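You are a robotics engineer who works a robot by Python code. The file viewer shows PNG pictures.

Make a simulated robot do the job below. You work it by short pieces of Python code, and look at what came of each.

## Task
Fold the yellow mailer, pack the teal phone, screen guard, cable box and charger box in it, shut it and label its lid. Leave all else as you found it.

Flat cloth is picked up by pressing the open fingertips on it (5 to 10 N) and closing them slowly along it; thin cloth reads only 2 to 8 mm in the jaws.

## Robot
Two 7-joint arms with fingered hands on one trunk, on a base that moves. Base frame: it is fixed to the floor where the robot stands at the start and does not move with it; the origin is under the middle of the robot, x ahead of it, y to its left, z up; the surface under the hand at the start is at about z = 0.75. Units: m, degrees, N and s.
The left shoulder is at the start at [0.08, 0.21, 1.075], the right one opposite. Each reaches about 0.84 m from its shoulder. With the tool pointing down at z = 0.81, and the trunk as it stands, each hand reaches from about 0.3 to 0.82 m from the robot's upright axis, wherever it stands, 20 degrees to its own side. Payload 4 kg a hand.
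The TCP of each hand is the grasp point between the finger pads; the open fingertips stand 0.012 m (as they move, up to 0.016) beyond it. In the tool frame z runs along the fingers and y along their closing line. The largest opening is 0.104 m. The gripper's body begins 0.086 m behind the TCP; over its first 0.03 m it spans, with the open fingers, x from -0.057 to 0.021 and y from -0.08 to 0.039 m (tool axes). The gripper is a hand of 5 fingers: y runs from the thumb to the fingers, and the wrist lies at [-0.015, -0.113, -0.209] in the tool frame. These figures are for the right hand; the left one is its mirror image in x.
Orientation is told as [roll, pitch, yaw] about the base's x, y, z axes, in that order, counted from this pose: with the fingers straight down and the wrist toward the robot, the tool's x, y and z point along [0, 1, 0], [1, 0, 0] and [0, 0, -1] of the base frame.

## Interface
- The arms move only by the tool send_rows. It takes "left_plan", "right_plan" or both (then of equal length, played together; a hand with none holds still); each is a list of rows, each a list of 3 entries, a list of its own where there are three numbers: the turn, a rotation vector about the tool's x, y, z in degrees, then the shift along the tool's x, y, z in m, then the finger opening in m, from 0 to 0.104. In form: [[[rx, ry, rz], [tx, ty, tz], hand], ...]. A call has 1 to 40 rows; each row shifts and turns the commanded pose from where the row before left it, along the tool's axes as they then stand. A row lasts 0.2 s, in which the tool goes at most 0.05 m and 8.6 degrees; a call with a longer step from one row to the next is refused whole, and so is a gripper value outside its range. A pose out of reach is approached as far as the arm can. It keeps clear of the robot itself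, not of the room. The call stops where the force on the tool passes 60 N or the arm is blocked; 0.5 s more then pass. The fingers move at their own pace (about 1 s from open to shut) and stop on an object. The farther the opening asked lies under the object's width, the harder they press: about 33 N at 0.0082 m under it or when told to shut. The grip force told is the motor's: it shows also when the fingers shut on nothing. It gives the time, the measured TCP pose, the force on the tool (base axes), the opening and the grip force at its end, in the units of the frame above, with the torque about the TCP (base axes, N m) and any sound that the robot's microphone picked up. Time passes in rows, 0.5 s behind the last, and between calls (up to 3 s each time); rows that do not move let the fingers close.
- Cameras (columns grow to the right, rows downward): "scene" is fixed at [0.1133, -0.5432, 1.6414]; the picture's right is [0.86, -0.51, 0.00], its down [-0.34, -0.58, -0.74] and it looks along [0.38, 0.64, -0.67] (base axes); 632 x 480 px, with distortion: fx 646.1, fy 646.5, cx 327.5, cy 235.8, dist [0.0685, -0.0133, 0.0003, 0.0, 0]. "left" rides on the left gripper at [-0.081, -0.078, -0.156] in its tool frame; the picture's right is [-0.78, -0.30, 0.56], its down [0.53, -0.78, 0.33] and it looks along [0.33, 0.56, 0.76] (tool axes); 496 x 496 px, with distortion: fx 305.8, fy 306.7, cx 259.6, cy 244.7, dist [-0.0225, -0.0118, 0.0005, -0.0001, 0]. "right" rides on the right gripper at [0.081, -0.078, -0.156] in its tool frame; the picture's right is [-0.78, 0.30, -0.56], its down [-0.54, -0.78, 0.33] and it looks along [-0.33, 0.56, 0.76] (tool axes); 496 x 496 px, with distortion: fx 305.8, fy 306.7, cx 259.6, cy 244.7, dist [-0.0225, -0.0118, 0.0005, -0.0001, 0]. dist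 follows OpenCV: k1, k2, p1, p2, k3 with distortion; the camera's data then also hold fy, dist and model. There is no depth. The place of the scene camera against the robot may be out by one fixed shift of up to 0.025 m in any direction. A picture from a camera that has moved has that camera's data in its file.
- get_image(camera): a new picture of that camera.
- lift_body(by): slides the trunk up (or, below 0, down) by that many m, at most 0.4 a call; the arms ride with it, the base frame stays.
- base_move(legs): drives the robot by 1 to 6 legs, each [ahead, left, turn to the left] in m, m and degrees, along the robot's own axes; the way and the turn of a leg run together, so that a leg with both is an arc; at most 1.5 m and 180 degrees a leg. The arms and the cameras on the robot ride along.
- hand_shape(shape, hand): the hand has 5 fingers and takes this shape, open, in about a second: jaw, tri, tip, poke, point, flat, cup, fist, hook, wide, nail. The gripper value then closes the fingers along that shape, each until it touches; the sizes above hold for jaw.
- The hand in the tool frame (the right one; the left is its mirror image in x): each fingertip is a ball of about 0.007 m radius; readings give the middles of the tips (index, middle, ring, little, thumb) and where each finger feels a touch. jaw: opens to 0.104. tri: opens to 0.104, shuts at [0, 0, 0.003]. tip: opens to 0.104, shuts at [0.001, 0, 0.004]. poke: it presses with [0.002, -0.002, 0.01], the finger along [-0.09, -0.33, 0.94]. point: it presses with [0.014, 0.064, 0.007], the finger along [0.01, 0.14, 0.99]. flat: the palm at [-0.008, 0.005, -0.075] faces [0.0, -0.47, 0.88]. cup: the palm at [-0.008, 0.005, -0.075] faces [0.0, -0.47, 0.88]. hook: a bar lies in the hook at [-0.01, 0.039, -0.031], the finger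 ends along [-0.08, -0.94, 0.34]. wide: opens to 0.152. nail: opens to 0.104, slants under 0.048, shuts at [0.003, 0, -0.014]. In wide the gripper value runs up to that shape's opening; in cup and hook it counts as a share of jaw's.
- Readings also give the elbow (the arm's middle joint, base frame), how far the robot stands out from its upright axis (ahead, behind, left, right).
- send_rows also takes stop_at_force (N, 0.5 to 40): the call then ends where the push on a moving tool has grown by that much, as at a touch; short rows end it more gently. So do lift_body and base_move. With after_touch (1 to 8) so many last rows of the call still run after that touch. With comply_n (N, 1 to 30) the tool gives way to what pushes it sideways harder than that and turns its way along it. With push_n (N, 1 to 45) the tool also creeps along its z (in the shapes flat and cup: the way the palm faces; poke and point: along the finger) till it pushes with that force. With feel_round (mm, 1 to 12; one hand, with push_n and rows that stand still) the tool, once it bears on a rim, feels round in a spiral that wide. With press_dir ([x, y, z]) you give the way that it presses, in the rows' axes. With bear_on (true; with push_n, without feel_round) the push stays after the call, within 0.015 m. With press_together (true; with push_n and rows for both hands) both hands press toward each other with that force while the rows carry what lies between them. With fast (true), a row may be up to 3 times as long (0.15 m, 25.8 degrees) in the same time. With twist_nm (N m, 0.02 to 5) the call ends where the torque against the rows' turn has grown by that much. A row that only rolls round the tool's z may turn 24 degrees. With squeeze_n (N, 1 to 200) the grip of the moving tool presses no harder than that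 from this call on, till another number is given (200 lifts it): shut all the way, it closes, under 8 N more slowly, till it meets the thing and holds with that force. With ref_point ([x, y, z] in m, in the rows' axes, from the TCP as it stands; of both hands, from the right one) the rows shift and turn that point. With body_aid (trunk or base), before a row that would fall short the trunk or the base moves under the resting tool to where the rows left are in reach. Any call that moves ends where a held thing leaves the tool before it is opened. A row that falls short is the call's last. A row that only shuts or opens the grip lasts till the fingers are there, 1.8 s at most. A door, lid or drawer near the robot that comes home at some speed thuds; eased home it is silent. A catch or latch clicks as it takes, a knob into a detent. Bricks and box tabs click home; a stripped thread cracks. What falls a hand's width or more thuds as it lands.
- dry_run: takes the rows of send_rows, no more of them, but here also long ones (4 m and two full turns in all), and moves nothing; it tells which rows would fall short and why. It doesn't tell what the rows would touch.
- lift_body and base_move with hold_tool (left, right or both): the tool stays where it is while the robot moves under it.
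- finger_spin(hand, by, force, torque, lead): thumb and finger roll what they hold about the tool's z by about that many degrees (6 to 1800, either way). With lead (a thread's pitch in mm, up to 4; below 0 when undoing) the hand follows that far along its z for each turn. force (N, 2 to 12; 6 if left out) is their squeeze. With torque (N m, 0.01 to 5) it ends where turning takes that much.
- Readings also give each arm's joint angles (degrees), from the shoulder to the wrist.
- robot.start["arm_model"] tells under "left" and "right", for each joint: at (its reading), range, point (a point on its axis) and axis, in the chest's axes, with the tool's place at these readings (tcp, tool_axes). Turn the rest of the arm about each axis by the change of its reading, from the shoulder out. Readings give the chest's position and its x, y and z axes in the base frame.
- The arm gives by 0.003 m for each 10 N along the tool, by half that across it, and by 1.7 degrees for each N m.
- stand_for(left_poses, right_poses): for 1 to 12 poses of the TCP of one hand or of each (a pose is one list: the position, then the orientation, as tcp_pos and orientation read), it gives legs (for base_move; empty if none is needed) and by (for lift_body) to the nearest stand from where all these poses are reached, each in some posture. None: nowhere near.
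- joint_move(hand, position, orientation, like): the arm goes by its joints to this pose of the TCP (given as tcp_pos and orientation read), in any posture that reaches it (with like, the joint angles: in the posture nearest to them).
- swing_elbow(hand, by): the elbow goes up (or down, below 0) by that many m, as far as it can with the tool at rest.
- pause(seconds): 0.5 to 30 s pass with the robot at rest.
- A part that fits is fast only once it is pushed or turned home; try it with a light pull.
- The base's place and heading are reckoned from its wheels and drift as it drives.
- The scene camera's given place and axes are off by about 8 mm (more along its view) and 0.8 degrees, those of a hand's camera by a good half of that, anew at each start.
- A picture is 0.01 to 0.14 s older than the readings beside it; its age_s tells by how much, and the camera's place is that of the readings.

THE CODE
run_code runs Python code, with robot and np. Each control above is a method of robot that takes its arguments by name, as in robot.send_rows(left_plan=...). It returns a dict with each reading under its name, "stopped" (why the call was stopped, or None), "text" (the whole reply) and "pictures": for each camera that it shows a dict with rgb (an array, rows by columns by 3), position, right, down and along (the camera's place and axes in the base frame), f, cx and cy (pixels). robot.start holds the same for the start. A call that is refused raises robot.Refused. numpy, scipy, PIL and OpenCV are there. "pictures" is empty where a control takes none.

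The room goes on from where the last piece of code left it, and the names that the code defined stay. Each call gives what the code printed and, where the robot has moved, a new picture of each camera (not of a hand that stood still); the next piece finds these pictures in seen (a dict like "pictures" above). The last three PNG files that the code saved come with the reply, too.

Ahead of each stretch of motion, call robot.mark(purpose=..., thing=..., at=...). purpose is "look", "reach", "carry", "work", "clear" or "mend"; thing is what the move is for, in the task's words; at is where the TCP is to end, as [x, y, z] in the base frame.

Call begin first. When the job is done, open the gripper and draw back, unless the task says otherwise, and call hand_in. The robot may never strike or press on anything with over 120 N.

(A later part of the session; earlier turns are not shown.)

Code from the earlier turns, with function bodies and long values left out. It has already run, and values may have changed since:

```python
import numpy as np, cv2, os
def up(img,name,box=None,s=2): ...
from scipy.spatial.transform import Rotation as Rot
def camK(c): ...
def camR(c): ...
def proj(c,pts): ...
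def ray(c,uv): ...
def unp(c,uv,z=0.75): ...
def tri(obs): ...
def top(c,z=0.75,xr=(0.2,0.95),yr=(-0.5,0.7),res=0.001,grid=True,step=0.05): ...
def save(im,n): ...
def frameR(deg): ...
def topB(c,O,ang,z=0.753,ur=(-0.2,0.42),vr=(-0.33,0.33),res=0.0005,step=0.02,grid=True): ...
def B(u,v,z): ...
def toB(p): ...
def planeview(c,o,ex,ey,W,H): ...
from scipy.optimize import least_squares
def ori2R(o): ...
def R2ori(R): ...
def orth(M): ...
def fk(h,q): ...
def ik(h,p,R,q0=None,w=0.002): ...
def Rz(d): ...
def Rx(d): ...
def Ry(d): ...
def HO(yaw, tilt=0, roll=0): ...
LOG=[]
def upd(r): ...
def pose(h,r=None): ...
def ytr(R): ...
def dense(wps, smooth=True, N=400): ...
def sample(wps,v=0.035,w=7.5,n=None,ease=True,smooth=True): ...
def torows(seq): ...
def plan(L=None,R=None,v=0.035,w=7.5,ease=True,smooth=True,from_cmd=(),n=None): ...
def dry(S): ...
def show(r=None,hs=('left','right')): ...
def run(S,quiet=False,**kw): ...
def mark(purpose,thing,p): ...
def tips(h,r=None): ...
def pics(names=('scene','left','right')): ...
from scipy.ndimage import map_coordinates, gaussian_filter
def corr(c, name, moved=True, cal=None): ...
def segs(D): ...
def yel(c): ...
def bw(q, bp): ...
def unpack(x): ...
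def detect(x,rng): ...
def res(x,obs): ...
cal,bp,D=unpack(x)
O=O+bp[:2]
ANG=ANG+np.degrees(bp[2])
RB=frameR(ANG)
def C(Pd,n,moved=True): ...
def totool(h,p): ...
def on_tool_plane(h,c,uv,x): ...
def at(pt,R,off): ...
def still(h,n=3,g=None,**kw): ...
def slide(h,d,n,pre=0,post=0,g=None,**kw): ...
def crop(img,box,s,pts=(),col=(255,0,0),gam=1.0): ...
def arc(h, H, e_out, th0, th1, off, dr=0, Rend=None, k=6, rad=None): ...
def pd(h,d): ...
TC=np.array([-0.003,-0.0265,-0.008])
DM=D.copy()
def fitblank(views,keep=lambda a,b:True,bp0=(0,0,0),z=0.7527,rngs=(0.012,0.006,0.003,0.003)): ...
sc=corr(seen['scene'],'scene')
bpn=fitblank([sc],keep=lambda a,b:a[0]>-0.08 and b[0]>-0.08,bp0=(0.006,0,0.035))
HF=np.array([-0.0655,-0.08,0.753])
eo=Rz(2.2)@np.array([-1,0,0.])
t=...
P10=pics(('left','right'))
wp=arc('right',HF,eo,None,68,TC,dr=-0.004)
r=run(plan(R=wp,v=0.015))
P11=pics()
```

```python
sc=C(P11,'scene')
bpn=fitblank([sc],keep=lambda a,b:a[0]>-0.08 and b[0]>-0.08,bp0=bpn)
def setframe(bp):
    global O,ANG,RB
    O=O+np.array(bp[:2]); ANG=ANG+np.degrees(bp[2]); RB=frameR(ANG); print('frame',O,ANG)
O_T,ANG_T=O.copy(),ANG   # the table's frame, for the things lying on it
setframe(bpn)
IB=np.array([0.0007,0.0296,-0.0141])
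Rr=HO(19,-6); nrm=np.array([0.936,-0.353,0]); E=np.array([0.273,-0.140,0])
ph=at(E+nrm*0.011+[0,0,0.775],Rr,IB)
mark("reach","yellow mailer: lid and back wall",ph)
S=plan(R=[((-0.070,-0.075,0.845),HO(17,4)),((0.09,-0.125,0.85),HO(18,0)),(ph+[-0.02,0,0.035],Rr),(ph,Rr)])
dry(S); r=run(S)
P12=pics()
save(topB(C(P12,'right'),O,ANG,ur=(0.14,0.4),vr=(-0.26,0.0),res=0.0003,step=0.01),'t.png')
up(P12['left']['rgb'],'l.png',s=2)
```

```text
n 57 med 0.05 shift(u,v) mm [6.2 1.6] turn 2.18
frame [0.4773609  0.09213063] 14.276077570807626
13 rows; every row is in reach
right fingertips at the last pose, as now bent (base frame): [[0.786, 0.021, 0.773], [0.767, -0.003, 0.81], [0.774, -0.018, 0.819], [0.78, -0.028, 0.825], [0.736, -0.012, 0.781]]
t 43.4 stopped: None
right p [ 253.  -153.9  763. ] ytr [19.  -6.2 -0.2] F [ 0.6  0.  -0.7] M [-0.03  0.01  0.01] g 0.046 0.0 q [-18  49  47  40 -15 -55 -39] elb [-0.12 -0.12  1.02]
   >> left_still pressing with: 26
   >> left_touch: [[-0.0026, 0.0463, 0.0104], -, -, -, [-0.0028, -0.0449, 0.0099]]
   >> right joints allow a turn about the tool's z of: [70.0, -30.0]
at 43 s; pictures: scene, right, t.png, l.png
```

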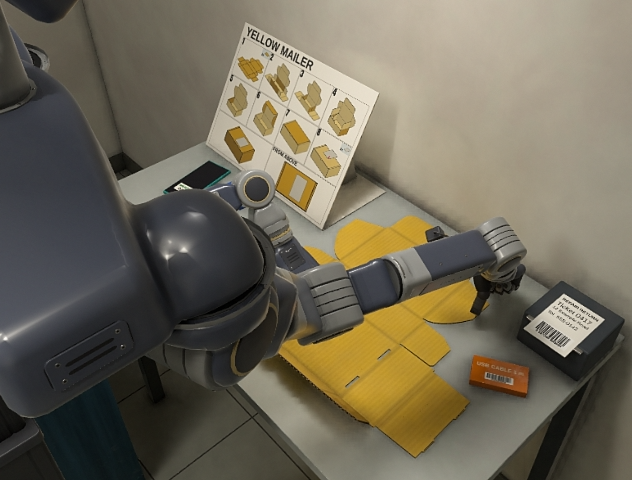

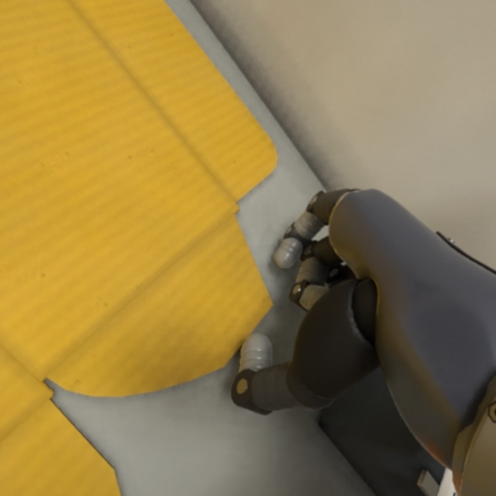

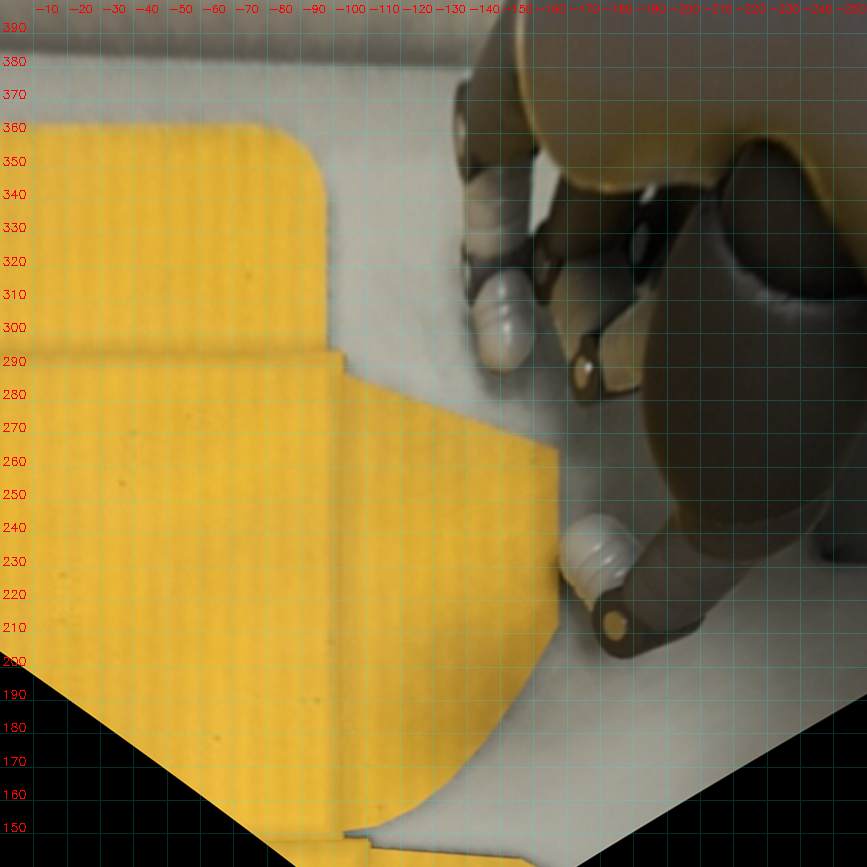

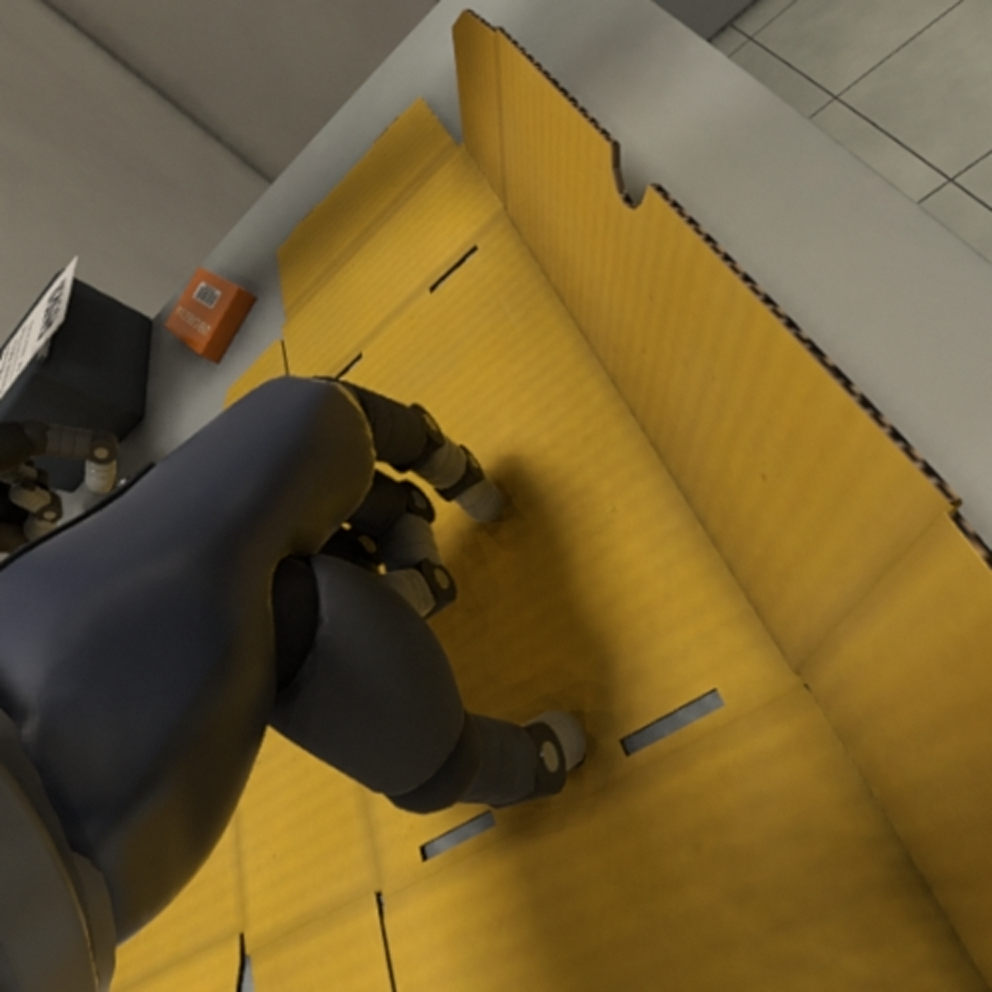

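```python
ZB=0.7525
def rotabout(p,axis,deg):
    R=Rot.from_rotvec(np.array(axis,float)*np.radians(deg)).as_matrix(); T=np.eye(4); T[:3,:3]=R; T[:3,3]=np.array(p)-R@np.array(p); return T
ANGS=dict(front=58,back=0,lid=0,tuck=0,efR=0,efL=0,ebR=0,ebL=0,dR=0,dL=0,sR=0,sL=0,tR=0,tL=0,iR=0,iL=0)
def model(A=None,**kw):
    a=dict(ANGS); a.update(A or {}); a.update(kw); out={}
    def P(T,pts): 
        q=np.array([[x/1000,y/1000,0,1] for x,y in pts]); w=(q@T.T)[:,:3]; w[:,2]+=ZB; return w
    I=np.eye(4)
    out['base']=P(I,[(-74.5,-118),(74.5,-118),(74.5,118),(-74.5,118)])
    Tf=rotabout((-.0745,0,0),(0,1,0),a['front']); Tb=rotabout((.0745,0,0),(0,-1,0),a['back'])
    Tl=Tb@rotabout((.1485,0,0),(0,-1,0),a['lid']); Tt=Tl@rotabout((.293,0,0),(0,-1,0),a['tuck'])
    out['front']=P(Tf,[(-74.5,-115),(-74.5,115),(-147.5,115),(-147.5,11),(-137,0),(-147.5,-11),(-147.5,-115)])
    out['back']=P(Tb,[(74.5,-115),(74.5,115),(148.5,115),(148.5,-115)])
    out['lid']=P(Tl,[(148.5,-105),(148.5,105),(293,105),(293,-105)])
    out['tuck']=P(Tt,[(293,-100.5),(293,100.5),(341,100.5),(355,95),(361,81),(361,-81),(355,-95),(341,-100.5)])
    for s,n in ((1,'L'),(-1,'R')):
        out['ef'+n]=P(Tf@rotabout((0,s*.115,0),(s,0,0),a['ef'+n]),[(-77,s*115),(-77,s*180),(-80,s*183.5),(-129,s*183.5),(-142,s*160),(-145.5,s*115)])
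        out['eb'+n]=P(Tb@rotabout((0,s*.115,0),(s,0,0),a['eb'+n]),[(77,s*115),(77,s*180),(80,s*183.5),(129,s*183.5),(142,s*160),(145.5,s*115)])
        out['d'+n]=P(Tl@rotabout((0,s*.105,0),(s,0,0),a['d'+n]),[(150,s*105),(154,s*120),(163,s*135),(183,s*153),(212,s*169),(264,s*169),(287,s*105)])
        Ts=rotabout((0,s*.118,0),(s,0,0),a['s'+n]); Tp=Ts@rotabout((0,s*.189,0),(s,0,0),a['t'+n]); Ti=Tp@rotabout((0,s*.197,0),(s,0,0),a['i'+n])
        out['s'+n]=P(Ts,[(-75,s*118),(75,s*118),(75,s*189),(-75,s*189)])
        out['t'+n]=P(Tp,[(-73,s*189),(73,s*189),(73,s*197),(-73,s*197)])
        out['i'+n]=P(Ti,[(-71.5,s*197),(71.5,s*197),(69,s*268),(51,s*268),(51,s*271),(26,s*271),(26,s*268),(-26,s*268),(-26,s*271),(-51,s*271),(-51,s*268),(-69,s*268)])
        for su in (1,-1): out['slot%s%d'%(n,su)]=P(I,[(su*24,s*108),(su*53.5,s*108),(su*53.5,s*112.8),(su*24,s*112.8)])
    return out
def Bm(p): return np.atleast_2d(p)@RB.T+np.array([O[0],O[1],0])
def overlay(c,M,s=2,only=None,box=None,col=(255,0,255),gam=1.0):
    box=box or (0,0,c['rgb'].shape[1],c['rgb'].shape[0])
    im=crop(c['rgb'],box,s,gam=gam)
    for k,poly in M.items():
        if only and not k.startswith(tuple(only)): continue
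        pts=np.concatenate([np.linspace(poly[i],poly[(i+1)%len(poly)],8) for i in range(len(poly))])
        uv=(proj(c,Bm(pts))+0.5-np.array(box[:2]))*s
        for a_,b_ in zip(uv[:-1],uv[1:]):
            if max(abs(a_).max(),abs(b_).max())<4000: cv2.line(im,tuple(np.round(a_*8).astype(int)),tuple(np.round(b_*8).astype(int)),col,1,cv2.LINE_AA,3)
    return im
def edgeang(c,uv,fn,rng):
    # best angle for which the polyline fn(angle) passes through pixel uv
    best=[]
    for a in np.arange(*rng,0.5):
        poly=fn(a); pts=np.concatenate([np.linspace(poly[i],poly[i+1],60) for i in range(len(poly)-1)])
        best.append((np.linalg.norm(proj(c,Bm(pts))-uv,axis=1).min(),a))
    return min(best)
cl=C(P12,'left')
print(edgeang(cl,(400,175),lambda a:model(front=a)['front'][2:4],(30,100)))
ANGS['front']=edgeang(cl,(400,175),lambda a:model(front=a)['front'][2:4],(30,100))[1]
save(overlay(cl,model()),'l.png')
```

```text
(np.float64(0.41961539749115734), np.float64(57.5))
at 43 s; pictures: l.png
```

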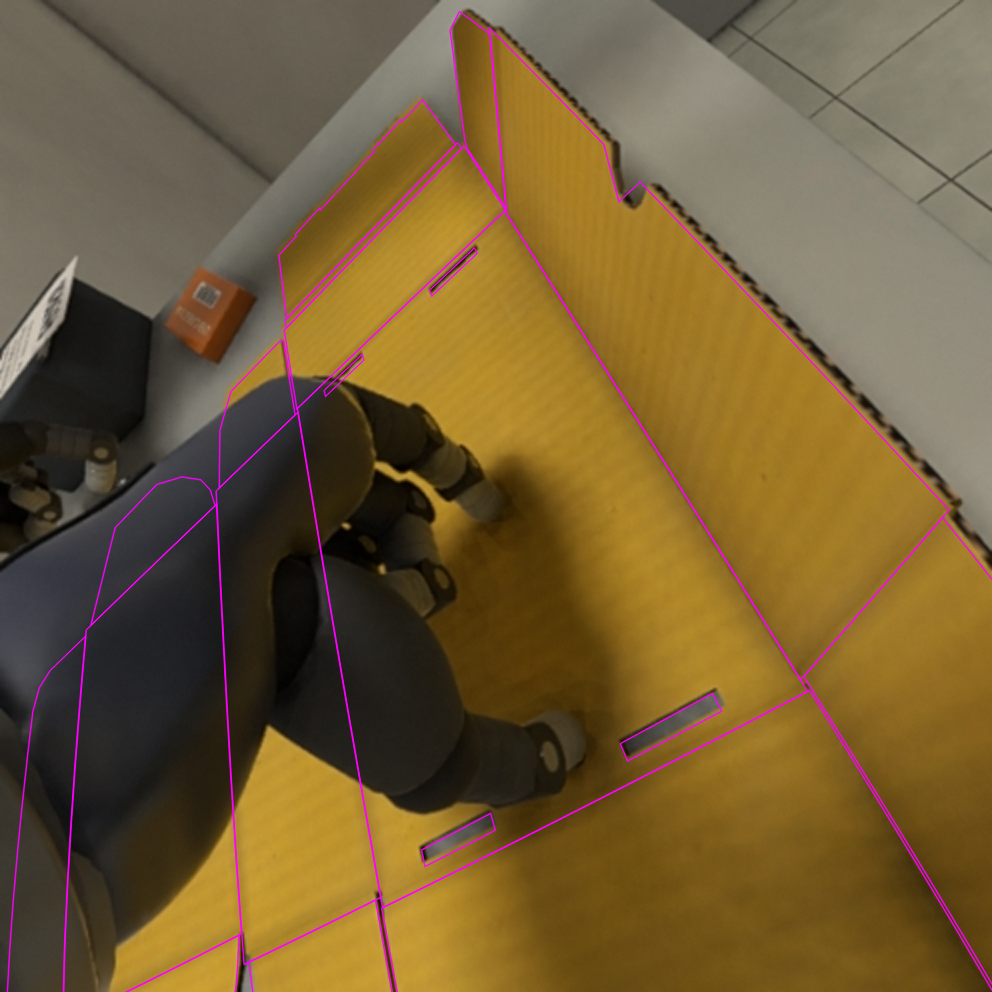

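```python
p2=at(E+nrm*0.012+[0,0,0.7595],Rr,IB)
mark("work","yellow mailer: lid and back wall",p2-nrm*0.009)
r=run(plan(R=[(p2,Rr)],v=0.008))
r=slide('right',-nrm*0.011,7,pre=4,post=2,push_n=2.5,press=(0,0,-1))
print(np.round(tips('right')[0]*1000,1))
P13=pics(('right',))
save(topB(C(P13,'right'),O,ANG,ur=(0.22,0.33),vr=(-0.2,-0.08),res=0.00015,step=0.01),'t.png')
```

```text
t 44.3 stopped: None
right p [ 253.9 -155.5  749. ] ytr [19.  -6.2 -0.1] F [ 0.8  0.9 -1.2] M [-0.   -0.01 -0.02] g 0.046 0.1 q [-17  49  47  37 -15 -52 -40] elb [-0.11 -0.13  1.02]
   >> left_still pressing with: 26
   >> left_touch: [[-0.0035, 0.0458, 0.0102], -, -, -, [-0.0029, -0.0447, 0.0104]]
   >> right joints allow a turn about the tool's z of: [70.0, -30.0]
t 47.0 stopped: None
right p [ 246.5 -154.4  748.2] ytr [18.6 -5.7 -0.3] F [ 3.2 -2.7  3.3] M [ 0.07 -0.07 -0.11] g 0.0472 0.1 q [-19  47  47  40 -14 -53 -40] elb [-0.12 -0.12  1.01]
   >> left_mean force: [-0.42, -0.52, 27.48]
   >> left_still pressing with: 26
   >> left_touch: [[-0.0029, 0.0449, 0.0089], -, -, -, [-0.0033, -0.0456, 0.0102]]
   >> right_mean force: [3.79, -1.69, 3.18]
   >> right_touch: [[0.0045, 0.0283, -0.0056], -, -, -, -]
   >> right joints allow a turn about the tool's z of: [80.0, -30.0]
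[ 277.8 -142.7  759.2]
at 47 s; pictures: scene, right, t.png
```

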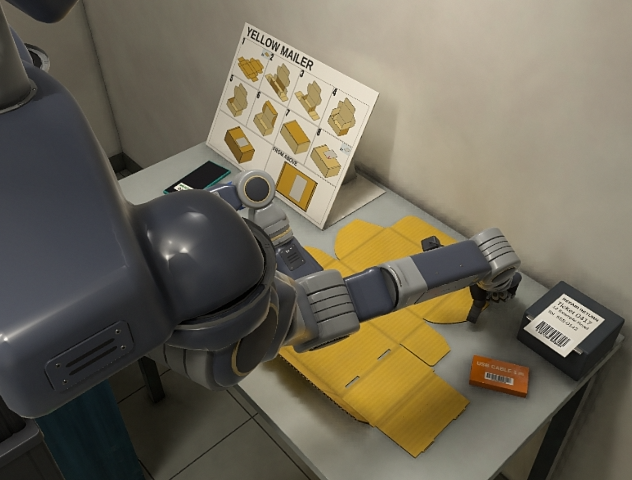

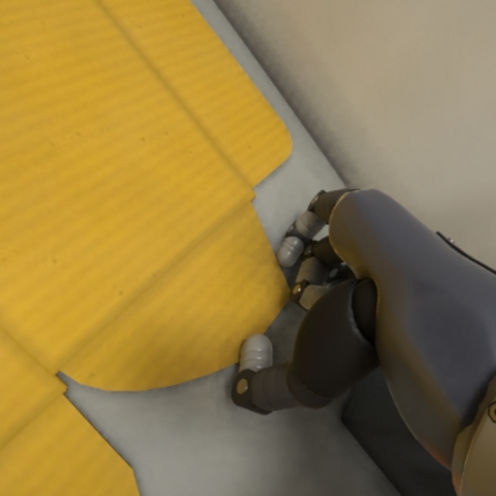

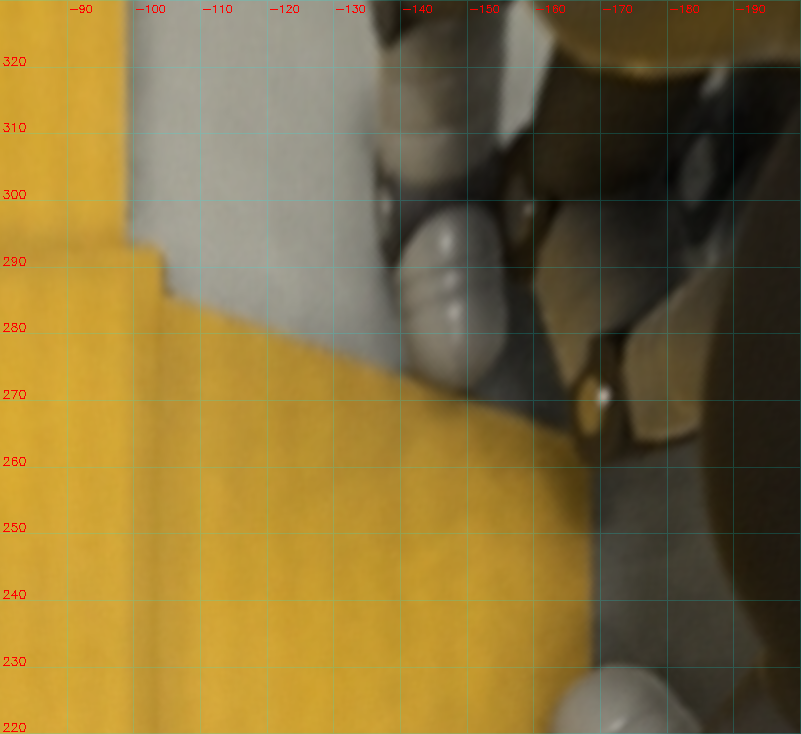

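```python
r=slide('right',-nrm*0.0025,3,post=2,push_n=2.5,press=(0,0,-1))
print(np.round(tips('right')[0]*1000,1))
P14=pics(('right',))
save(topB(C(P14,'right'),O,ANG,ur=(0.22,0.33),vr=(-0.2,-0.08),res=0.00015,step=0.01),'t.png')
```

```text
t 48.5 stopped: None
right p [ 245.8 -154.4  747.2] ytr [18.3 -5.6 -0.3] F [ 8.1 -3.5  0.7] M [ 0.01  0.02 -0.18] g 0.0473 0.0 q [-19  47  47  41 -14 -53 -39] elb [-0.13 -0.12  1.  ]
   >> left_mean force: [-0.69, -0.92, 26.43]
   >> left_still pressing with: 26
   >> left_touch: [[-0.0027, 0.0446, 0.0104], -, -, -, [-0.0035, -0.0448, 0.011]]
   >> right_mean force: [8.32, -1.21, 1.8]
   >> right_touch: [[0.0041, 0.0293, -0.0065], -, -, -, -]
   >> right joints allow a turn about the tool's z of: [80.0, -30.0]
[ 277.2 -143.   757.2]
at 49 s; pictures: scene, t.png
```

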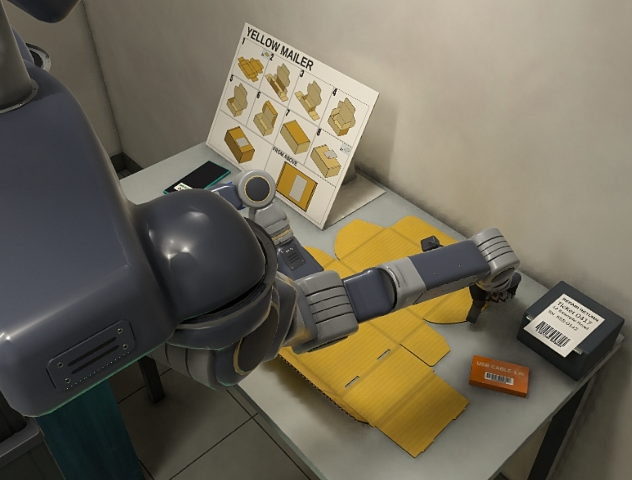

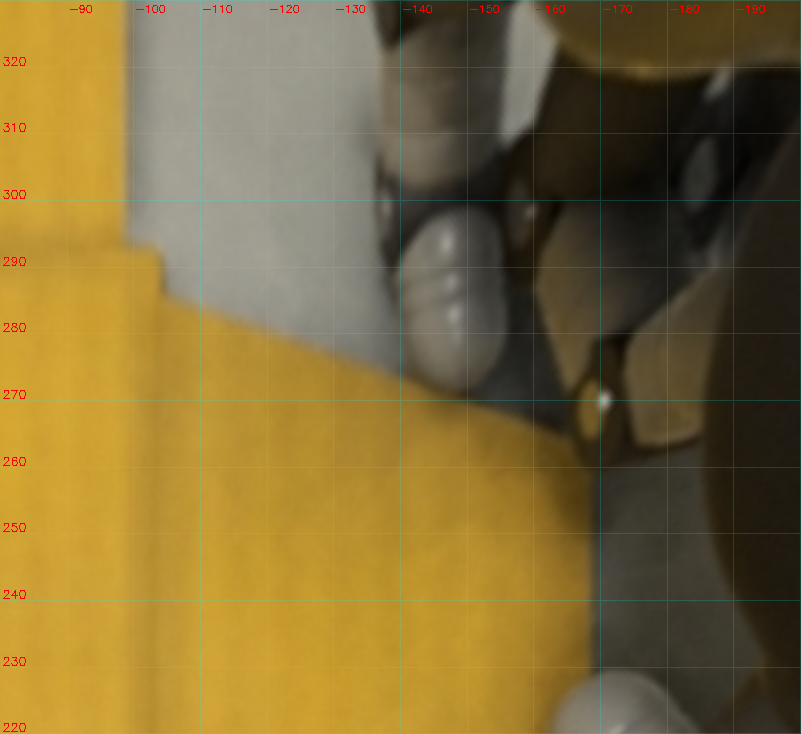

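```python
IC=np.array([0.004,0.028,-0.0065]); HB=np.array([0.0745,0,0.752])
def pdl(th): 
    t=np.radians(th); return pd('right',(-0.96*np.cos(t),0.28,-0.96*np.sin(t)))
wp=arc('right',HB,(1,0,0),None,22,IC)
mark("work","yellow mailer: lid and back wall",wp[-1][0])
r=run(plan(R=wp,v=0.008),push_n=6,press_dir=pdl(10))
```

```text
arc from r=197.0 th=-0.3
t 51.2 stopped: None
right p [ 232.8 -151.5  821.5] ytr [18.9 -6.  -0.3] F [-0.4 -0.8  0.4] M [-0.02  0.   -0.01] g 0.0452 0.0 q [-24  47  46  57 -13 -68 -38] elb [-0.13 -0.1   1.01]
   >> left_still pressing with: 26
   >> left_touch: [[-0.0028, 0.0462, 0.0096], -, -, -, [-0.0027, -0.0434, 0.0107]]
   >> right joints allow a turn about the tool's z of: [100.0, -50.0]
at 51 s; pictures: scene, right
```

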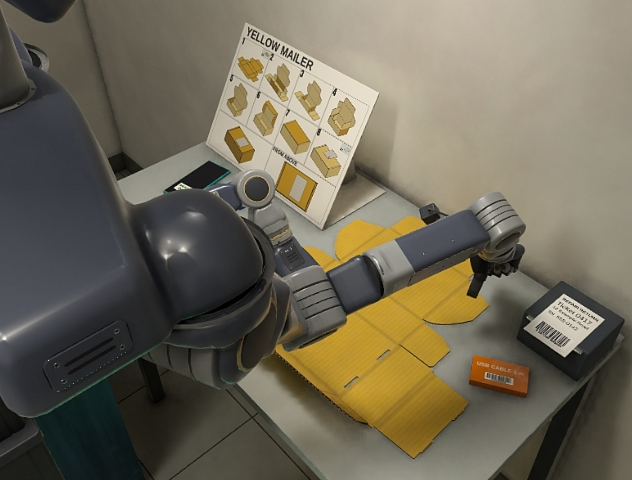

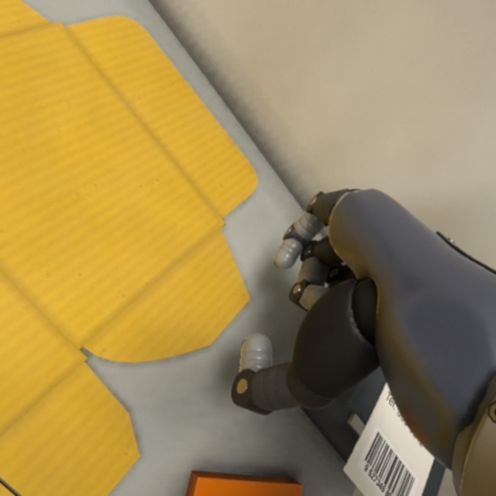

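```python
P15=pics()
sc=C(P15,'scene');cr=C(P15,'right')
save(overlay(sc,model(),s=5,box=(300,190,520,400)),'s.png')
save(overlay(cr,model()),'r.png')
for nm,a,b in [('dust corner',None,None)]: pass
print(LOG[-1]['text'])
```

```text
time: 51.2
left_tcp_pos: [0.4497, 0.1499, 0.7626]
left_orientation: [0.4, -0.1, -78.0]
left_ft_force: [-2.3, 1.2, 26.2]
left_still pressing with: 26
left_moment: [0.1, 0.1, -0.11]
left_grip_width: 0.0706
left_finger_force: 0.1
left_shape: nail
left_fingertips: [[-0.0002, 0.0426, 0.0031], [0.0092, -0.0039, -0.0469], [0.025, -0.0078, -0.0553], [0.0367, -0.009, -0.0623], [0.0009, -0.0402, 0.0017]]
left_touch: [[-0.0028, 0.0462, 0.0096], -, -, -, [-0.0027, -0.0434, 0.0107]]
left_joint angles: [38.6, 10.9, -53.0, 88.6, 44.3, -85.0, -75.3]
left_elbow: [0.1412, 0.281, 0.9251]
right_tcp_pos: [0.7403, 0.0027, 0.8215]
right_orientation: [-0.3, 6.0, 33.2]
right_ft_force: [-0.2, -0.9, 0.4]
right_moment: [-0.02, 0.0, -0.01]
right_grip_width: 0.0452
right_finger_force: 0.0
right_shape: nail
right_fingertips: [[0.0014, 0.0293, -0.0138], [-0.0088, -0.0041, -0.0469], [-0.0246, -0.0059, -0.0555], [-0.0368, -0.0078, -0.0625], [0.002, -0.0305, -0.0148]]
right_joint angles: [-23.7, 46.8, 45.7, 57.1, -13.2, -68.0, -37.9]
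right_elbow: [0.374, -0.0422, 1.0057]
right joints allow a turn about the tool's z of: [100.0, -50.0]
trunk travel left (down, up): [-0.598, 0.242]
robot x, y, heading: [0.0896, 0.0132, 11.7]
stands out: [0.702, 0.27, 0.309, 0.295]
chest position: [0.0908, 0.0123, 1.2226]
chest axes: [[0.9788, 0.205, -0.0003], [-0.205, 0.9788, -0.0001], [0.0003, 0.0001, 1.0]]
at 51 s; pictures: s.png, r.png
```

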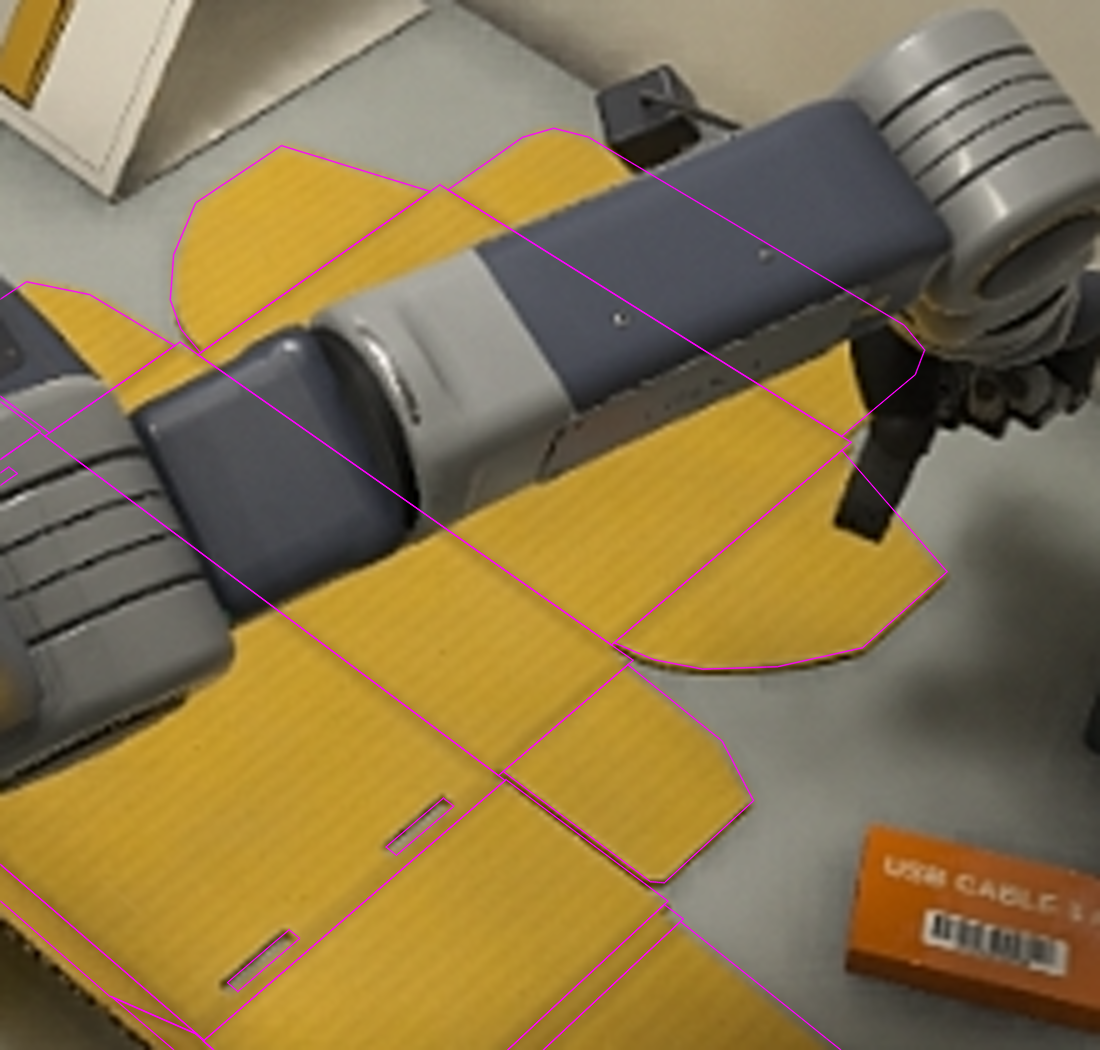

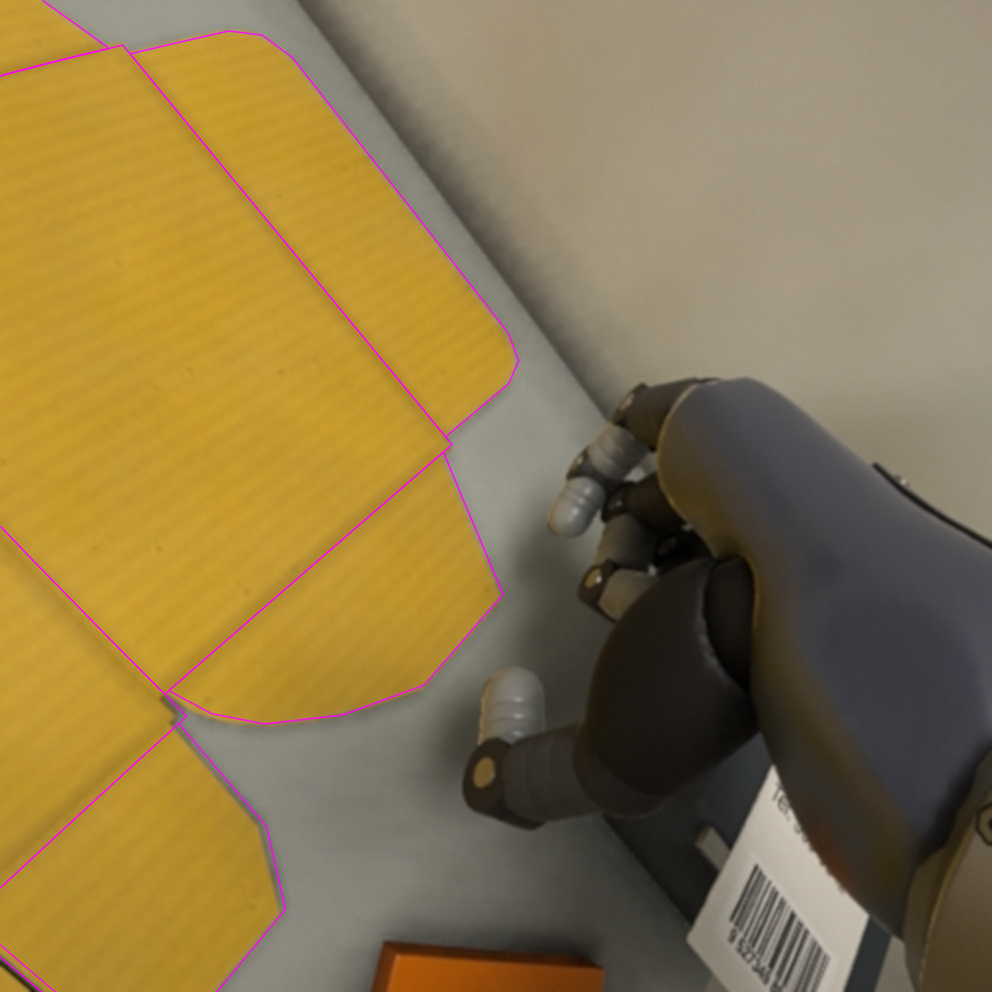

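```python
Rr=HO(23,-2.5); E=np.array([0.2675,-0.157,0])
p2=at(E+nrm*0.010+[0,0,0.7595],Rr,IB)
mark("mend","yellow mailer: lid and back wall",p2)
r=run(plan(R=[(p2+[0,0,0.02],Rr),(p2,Rr)],v=0.02))
Pa=pics(('scene','right'))
r=slide('right',-nrm*0.0125,8,pre=4,post=2,push_n=6,press=(0,0,-1))
print(np.round(tips('right')[[0,4]]*1000,1))
Pb=pics(('scene','right'))
save(topB(C(Pb,'right'),O,ANG,ur=(0.19,0.33),vr=(-0.22,-0.08),res=0.00017,step=0.01),'t.png')
A=Pa['scene']['rgb'].astype(float);Bq=Pb['scene']['rgb'].astype(float)
up(np.clip(128+3*(Bq-A),0,255).astype(np.uint8),'d.png',(300,190,540,470),s=4)
```

```text
t 52.7 stopped: None
right p [ 248.7 -175.2  745.7] ytr [23.  -2.6  0.6] F [-0.3 -0.8  0.6] M [-0.01  0.   -0.02] g 0.0455 0.0 q [-14  47  46  40  -6 -53 -50] elb [-0.12 -0.14  1.01]
   >> left_still pressing with: 26
   >> left_touch: [[-0.003, 0.0459, 0.0093], -, -, -, [-0.0028, -0.0447, 0.0108]]
   >> right joints allow a turn about the tool's z of: [90.0, -30.0]
t 56.0 stopped: None
right p [ 241.3 -171.9  746.3] ytr [22.5 -1.8  0.4] F [ 5.1 -1.5  5. ] M [ 0.1  -0.11 -0.11] g 0.0474 0.1 q [-17  44  46  44  -4 -54 -50] elb [-0.13 -0.13  1.  ]
   >> left_mean force: [-1.59, 0.27, 26.45]
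   >> left_still pressing with: 26
   >> left_touch: [[-0.0023, 0.0449, 0.0105], -, -, -, [-0.0026, -0.0449, 0.0104]]
   >> right_mean force: [4.82, -0.56, 5.97]
   >> right_touch: [[0.004, 0.0293, -0.0063], -, -, -, -]
   >> right joints allow a turn about the tool's z of: [90.0, -30.0]
[[ 270.3 -159.3  757.6]
 [ 212.8 -181.7  762.1]]
at 56 s; pictures: scene, right, t.png, d.png
```

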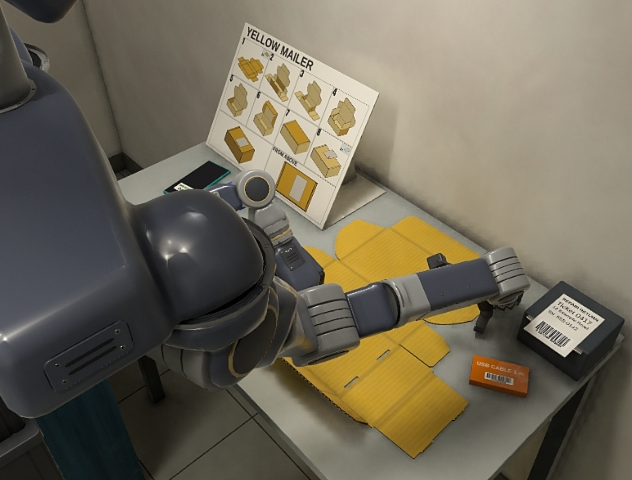

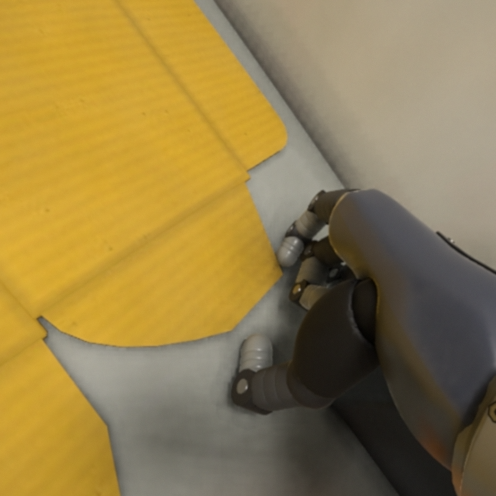

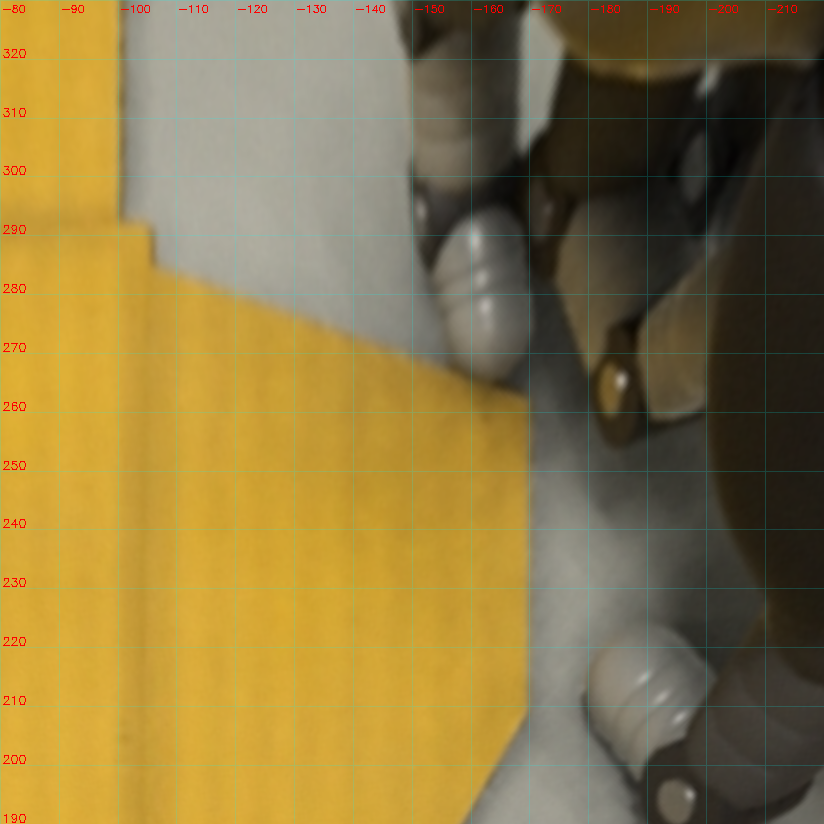

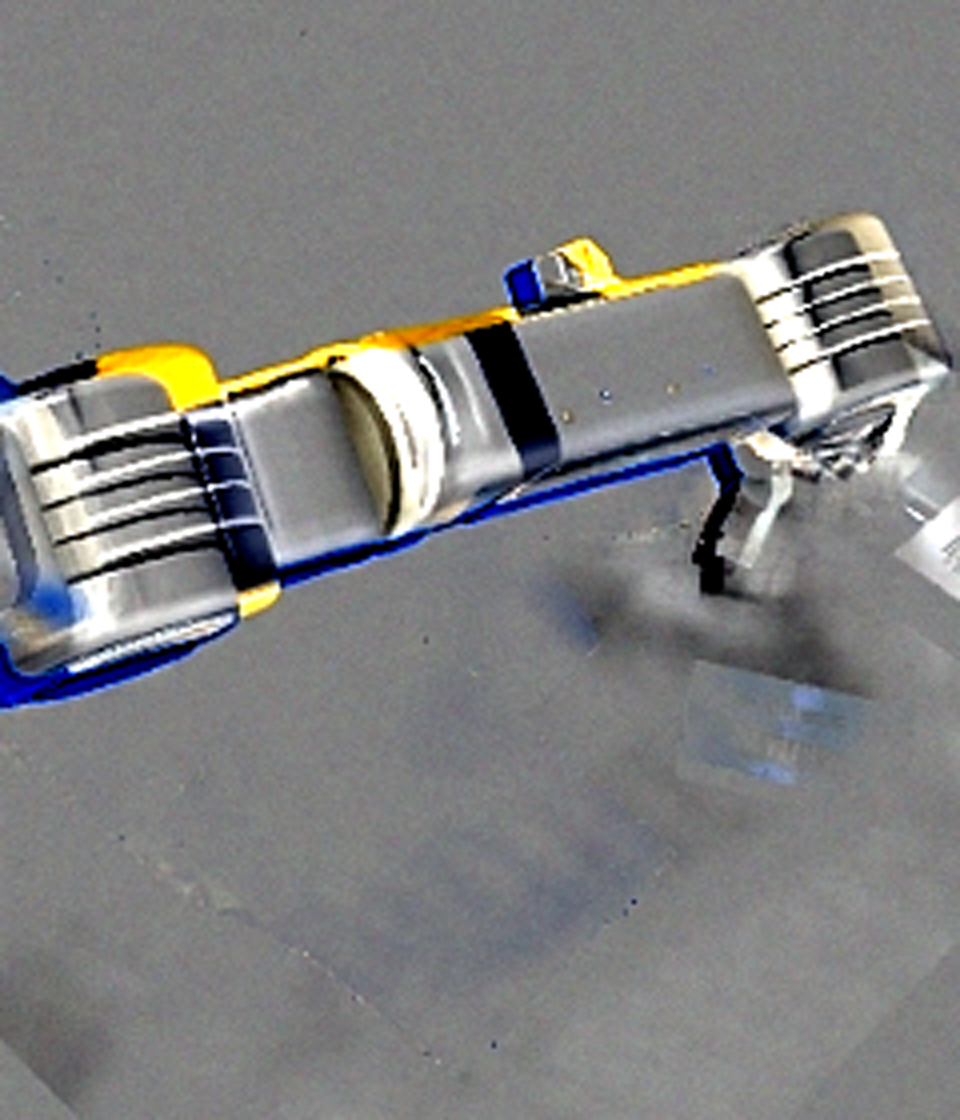

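```python
r=slide('right',-nrm*0.0035,4,post=2,push_n=6,press=(0,0,-1))
print(np.round(tips('right')[[0,4]]*1000,1))
Pc=pics(('scene','right'))
A=Pa['scene']['rgb'].astype(float);Bq=Pc['scene']['rgb'].astype(float)
up(np.clip(128+4*(Bq-A),0,255).astype(np.uint8),'d.png',(300,190,540,470),s=4)
A=Pb['right']['rgb'];Bq=Pc['right']['rgb']
up(np.stack([A[...,0],Bq[...,0],Bq[...,0]],-1),'e.png',(150,130,350,380),s=4)
```

```text
t 57.6 stopped: None
right p [ 241.  -172.1  745.3] ytr [22.2 -1.7 -0.1] F [10.6 -3.1  5. ] M [ 0.1  -0.07 -0.24] g 0.0471 0.0 q [-17  43  46  45  -4 -54 -50] elb [-0.14 -0.13  1.  ]
   >> left_mean force: [-2.67, -0.52, 26.94]
   >> left_still pressing with: 26
   >> left_touch: [[-0.0014, 0.0448, 0.0096], -, -, -, [-0.002, -0.0464, 0.0109]]
   >> right_mean force: [10.39, -0.64, 5.5]
   >> right_touch: [[0.0043, 0.0288, -0.0069], -, -, -, -]
   >> right joints allow a turn about the tool's z of: [90.0, -40.0]
[[ 270.8 -159.2  758.5]
 [ 212.4 -181.6  761. ]]
at 58 s; pictures: scene, d.png, e.png
```

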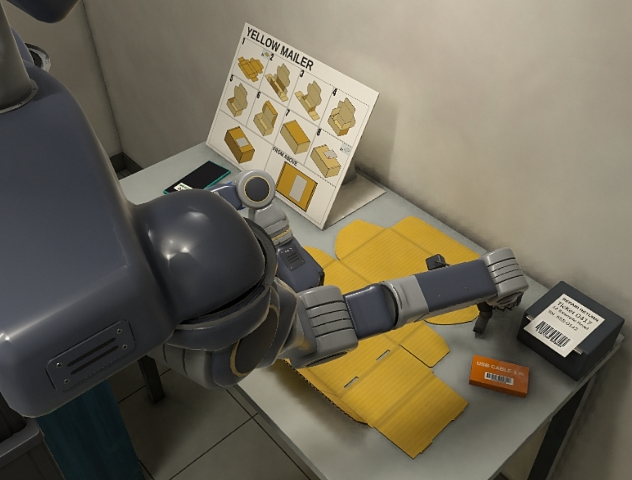

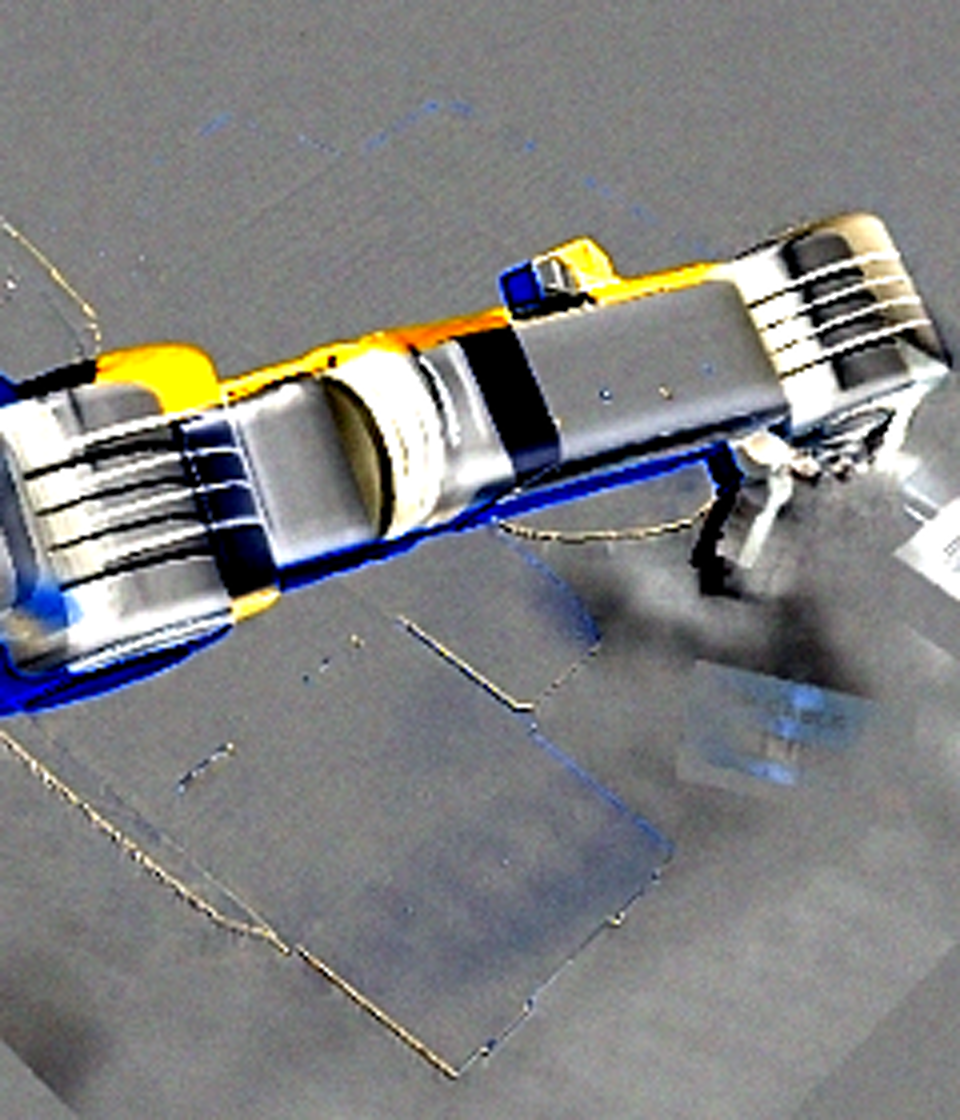

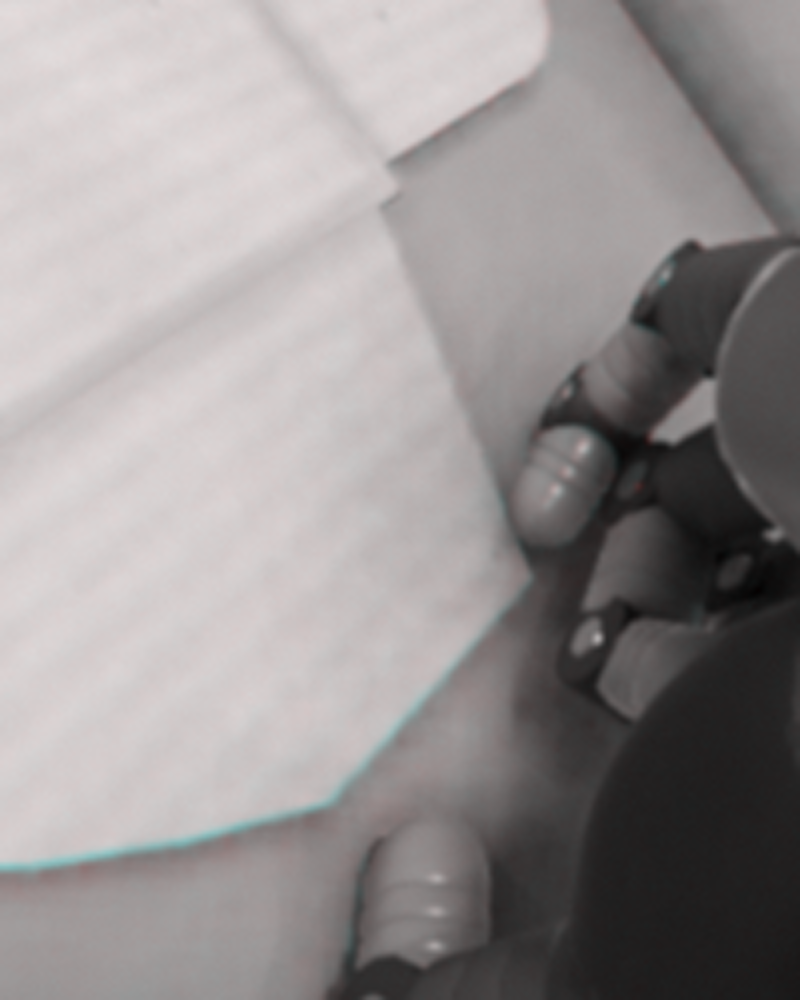

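```python
Rr=HO(30,-13); E=np.array([0.269,-0.151,0])
p2=at(E+np.array([0.019,0,0.7595]),Rr,IB)
mark("mend","yellow mailer: lid and back wall",p2)
p,R=pose('right')
r=run(plan(R=[(p+nrm*0.008+[0,0,0.004],R),(p2,Rr)],v=0.012))
print(np.round(tips('right')[[0,4]]*1000,1))
PN=np.array([-0.002,0,-0.0145])
Rl=HO(-10,20); wdir=np.array([-np.cos(np.radians(57)),0,np.sin(np.radians(57))])
G=np.array([-0.0755,0.035,0.7515])+wdir*0.066
pg=at(G,Rl,PN)
S=plan(L=[((-0.02,0.065,0.81),HO(-80,0),0.06),((-0.09,0.05,0.865),HO(-30,14),0.042),(pg+[-0.006,0,0.025],Rl,0.036),(pg,Rl,0.036)])
dry(S)
```

```text
t 58.9 stopped: None
right p [ 254.2 -165.3  748.2] ytr [ 30.9 -14.    0.7] F [-0.9 -0.9  4.2] M [ 0.08 -0.11  0.04] g 0.0411 0.0 q [ -6  59  38  16 -17 -55 -45] elb [-0.07 -0.17  1.06]
   >> left_still pressing with: 26
   >> left_touch: [[-0.0036, 0.0449, 0.0094], -, -, -, [-0.0022, -0.0463, 0.0093]]
   >> right_touch: [[0.0054, 0.028, -0.0087], -, -, -, -]
   >> right joints allow a turn about the tool's z of: [70.0, 0.0]
[[ 276.6 -150.1  757.9]
 [ 231.  -177.1  770. ]]
14 rows; every row is in reach
left fingertips at the last pose, as now bent (base frame): [[0.405, 0.104, 0.795], [0.345, 0.109, 0.825], [0.338, 0.125, 0.832], [0.334, 0.136, 0.838], [0.327, 0.1, 0.767]]
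at 59 s; pictures: scene, right
```

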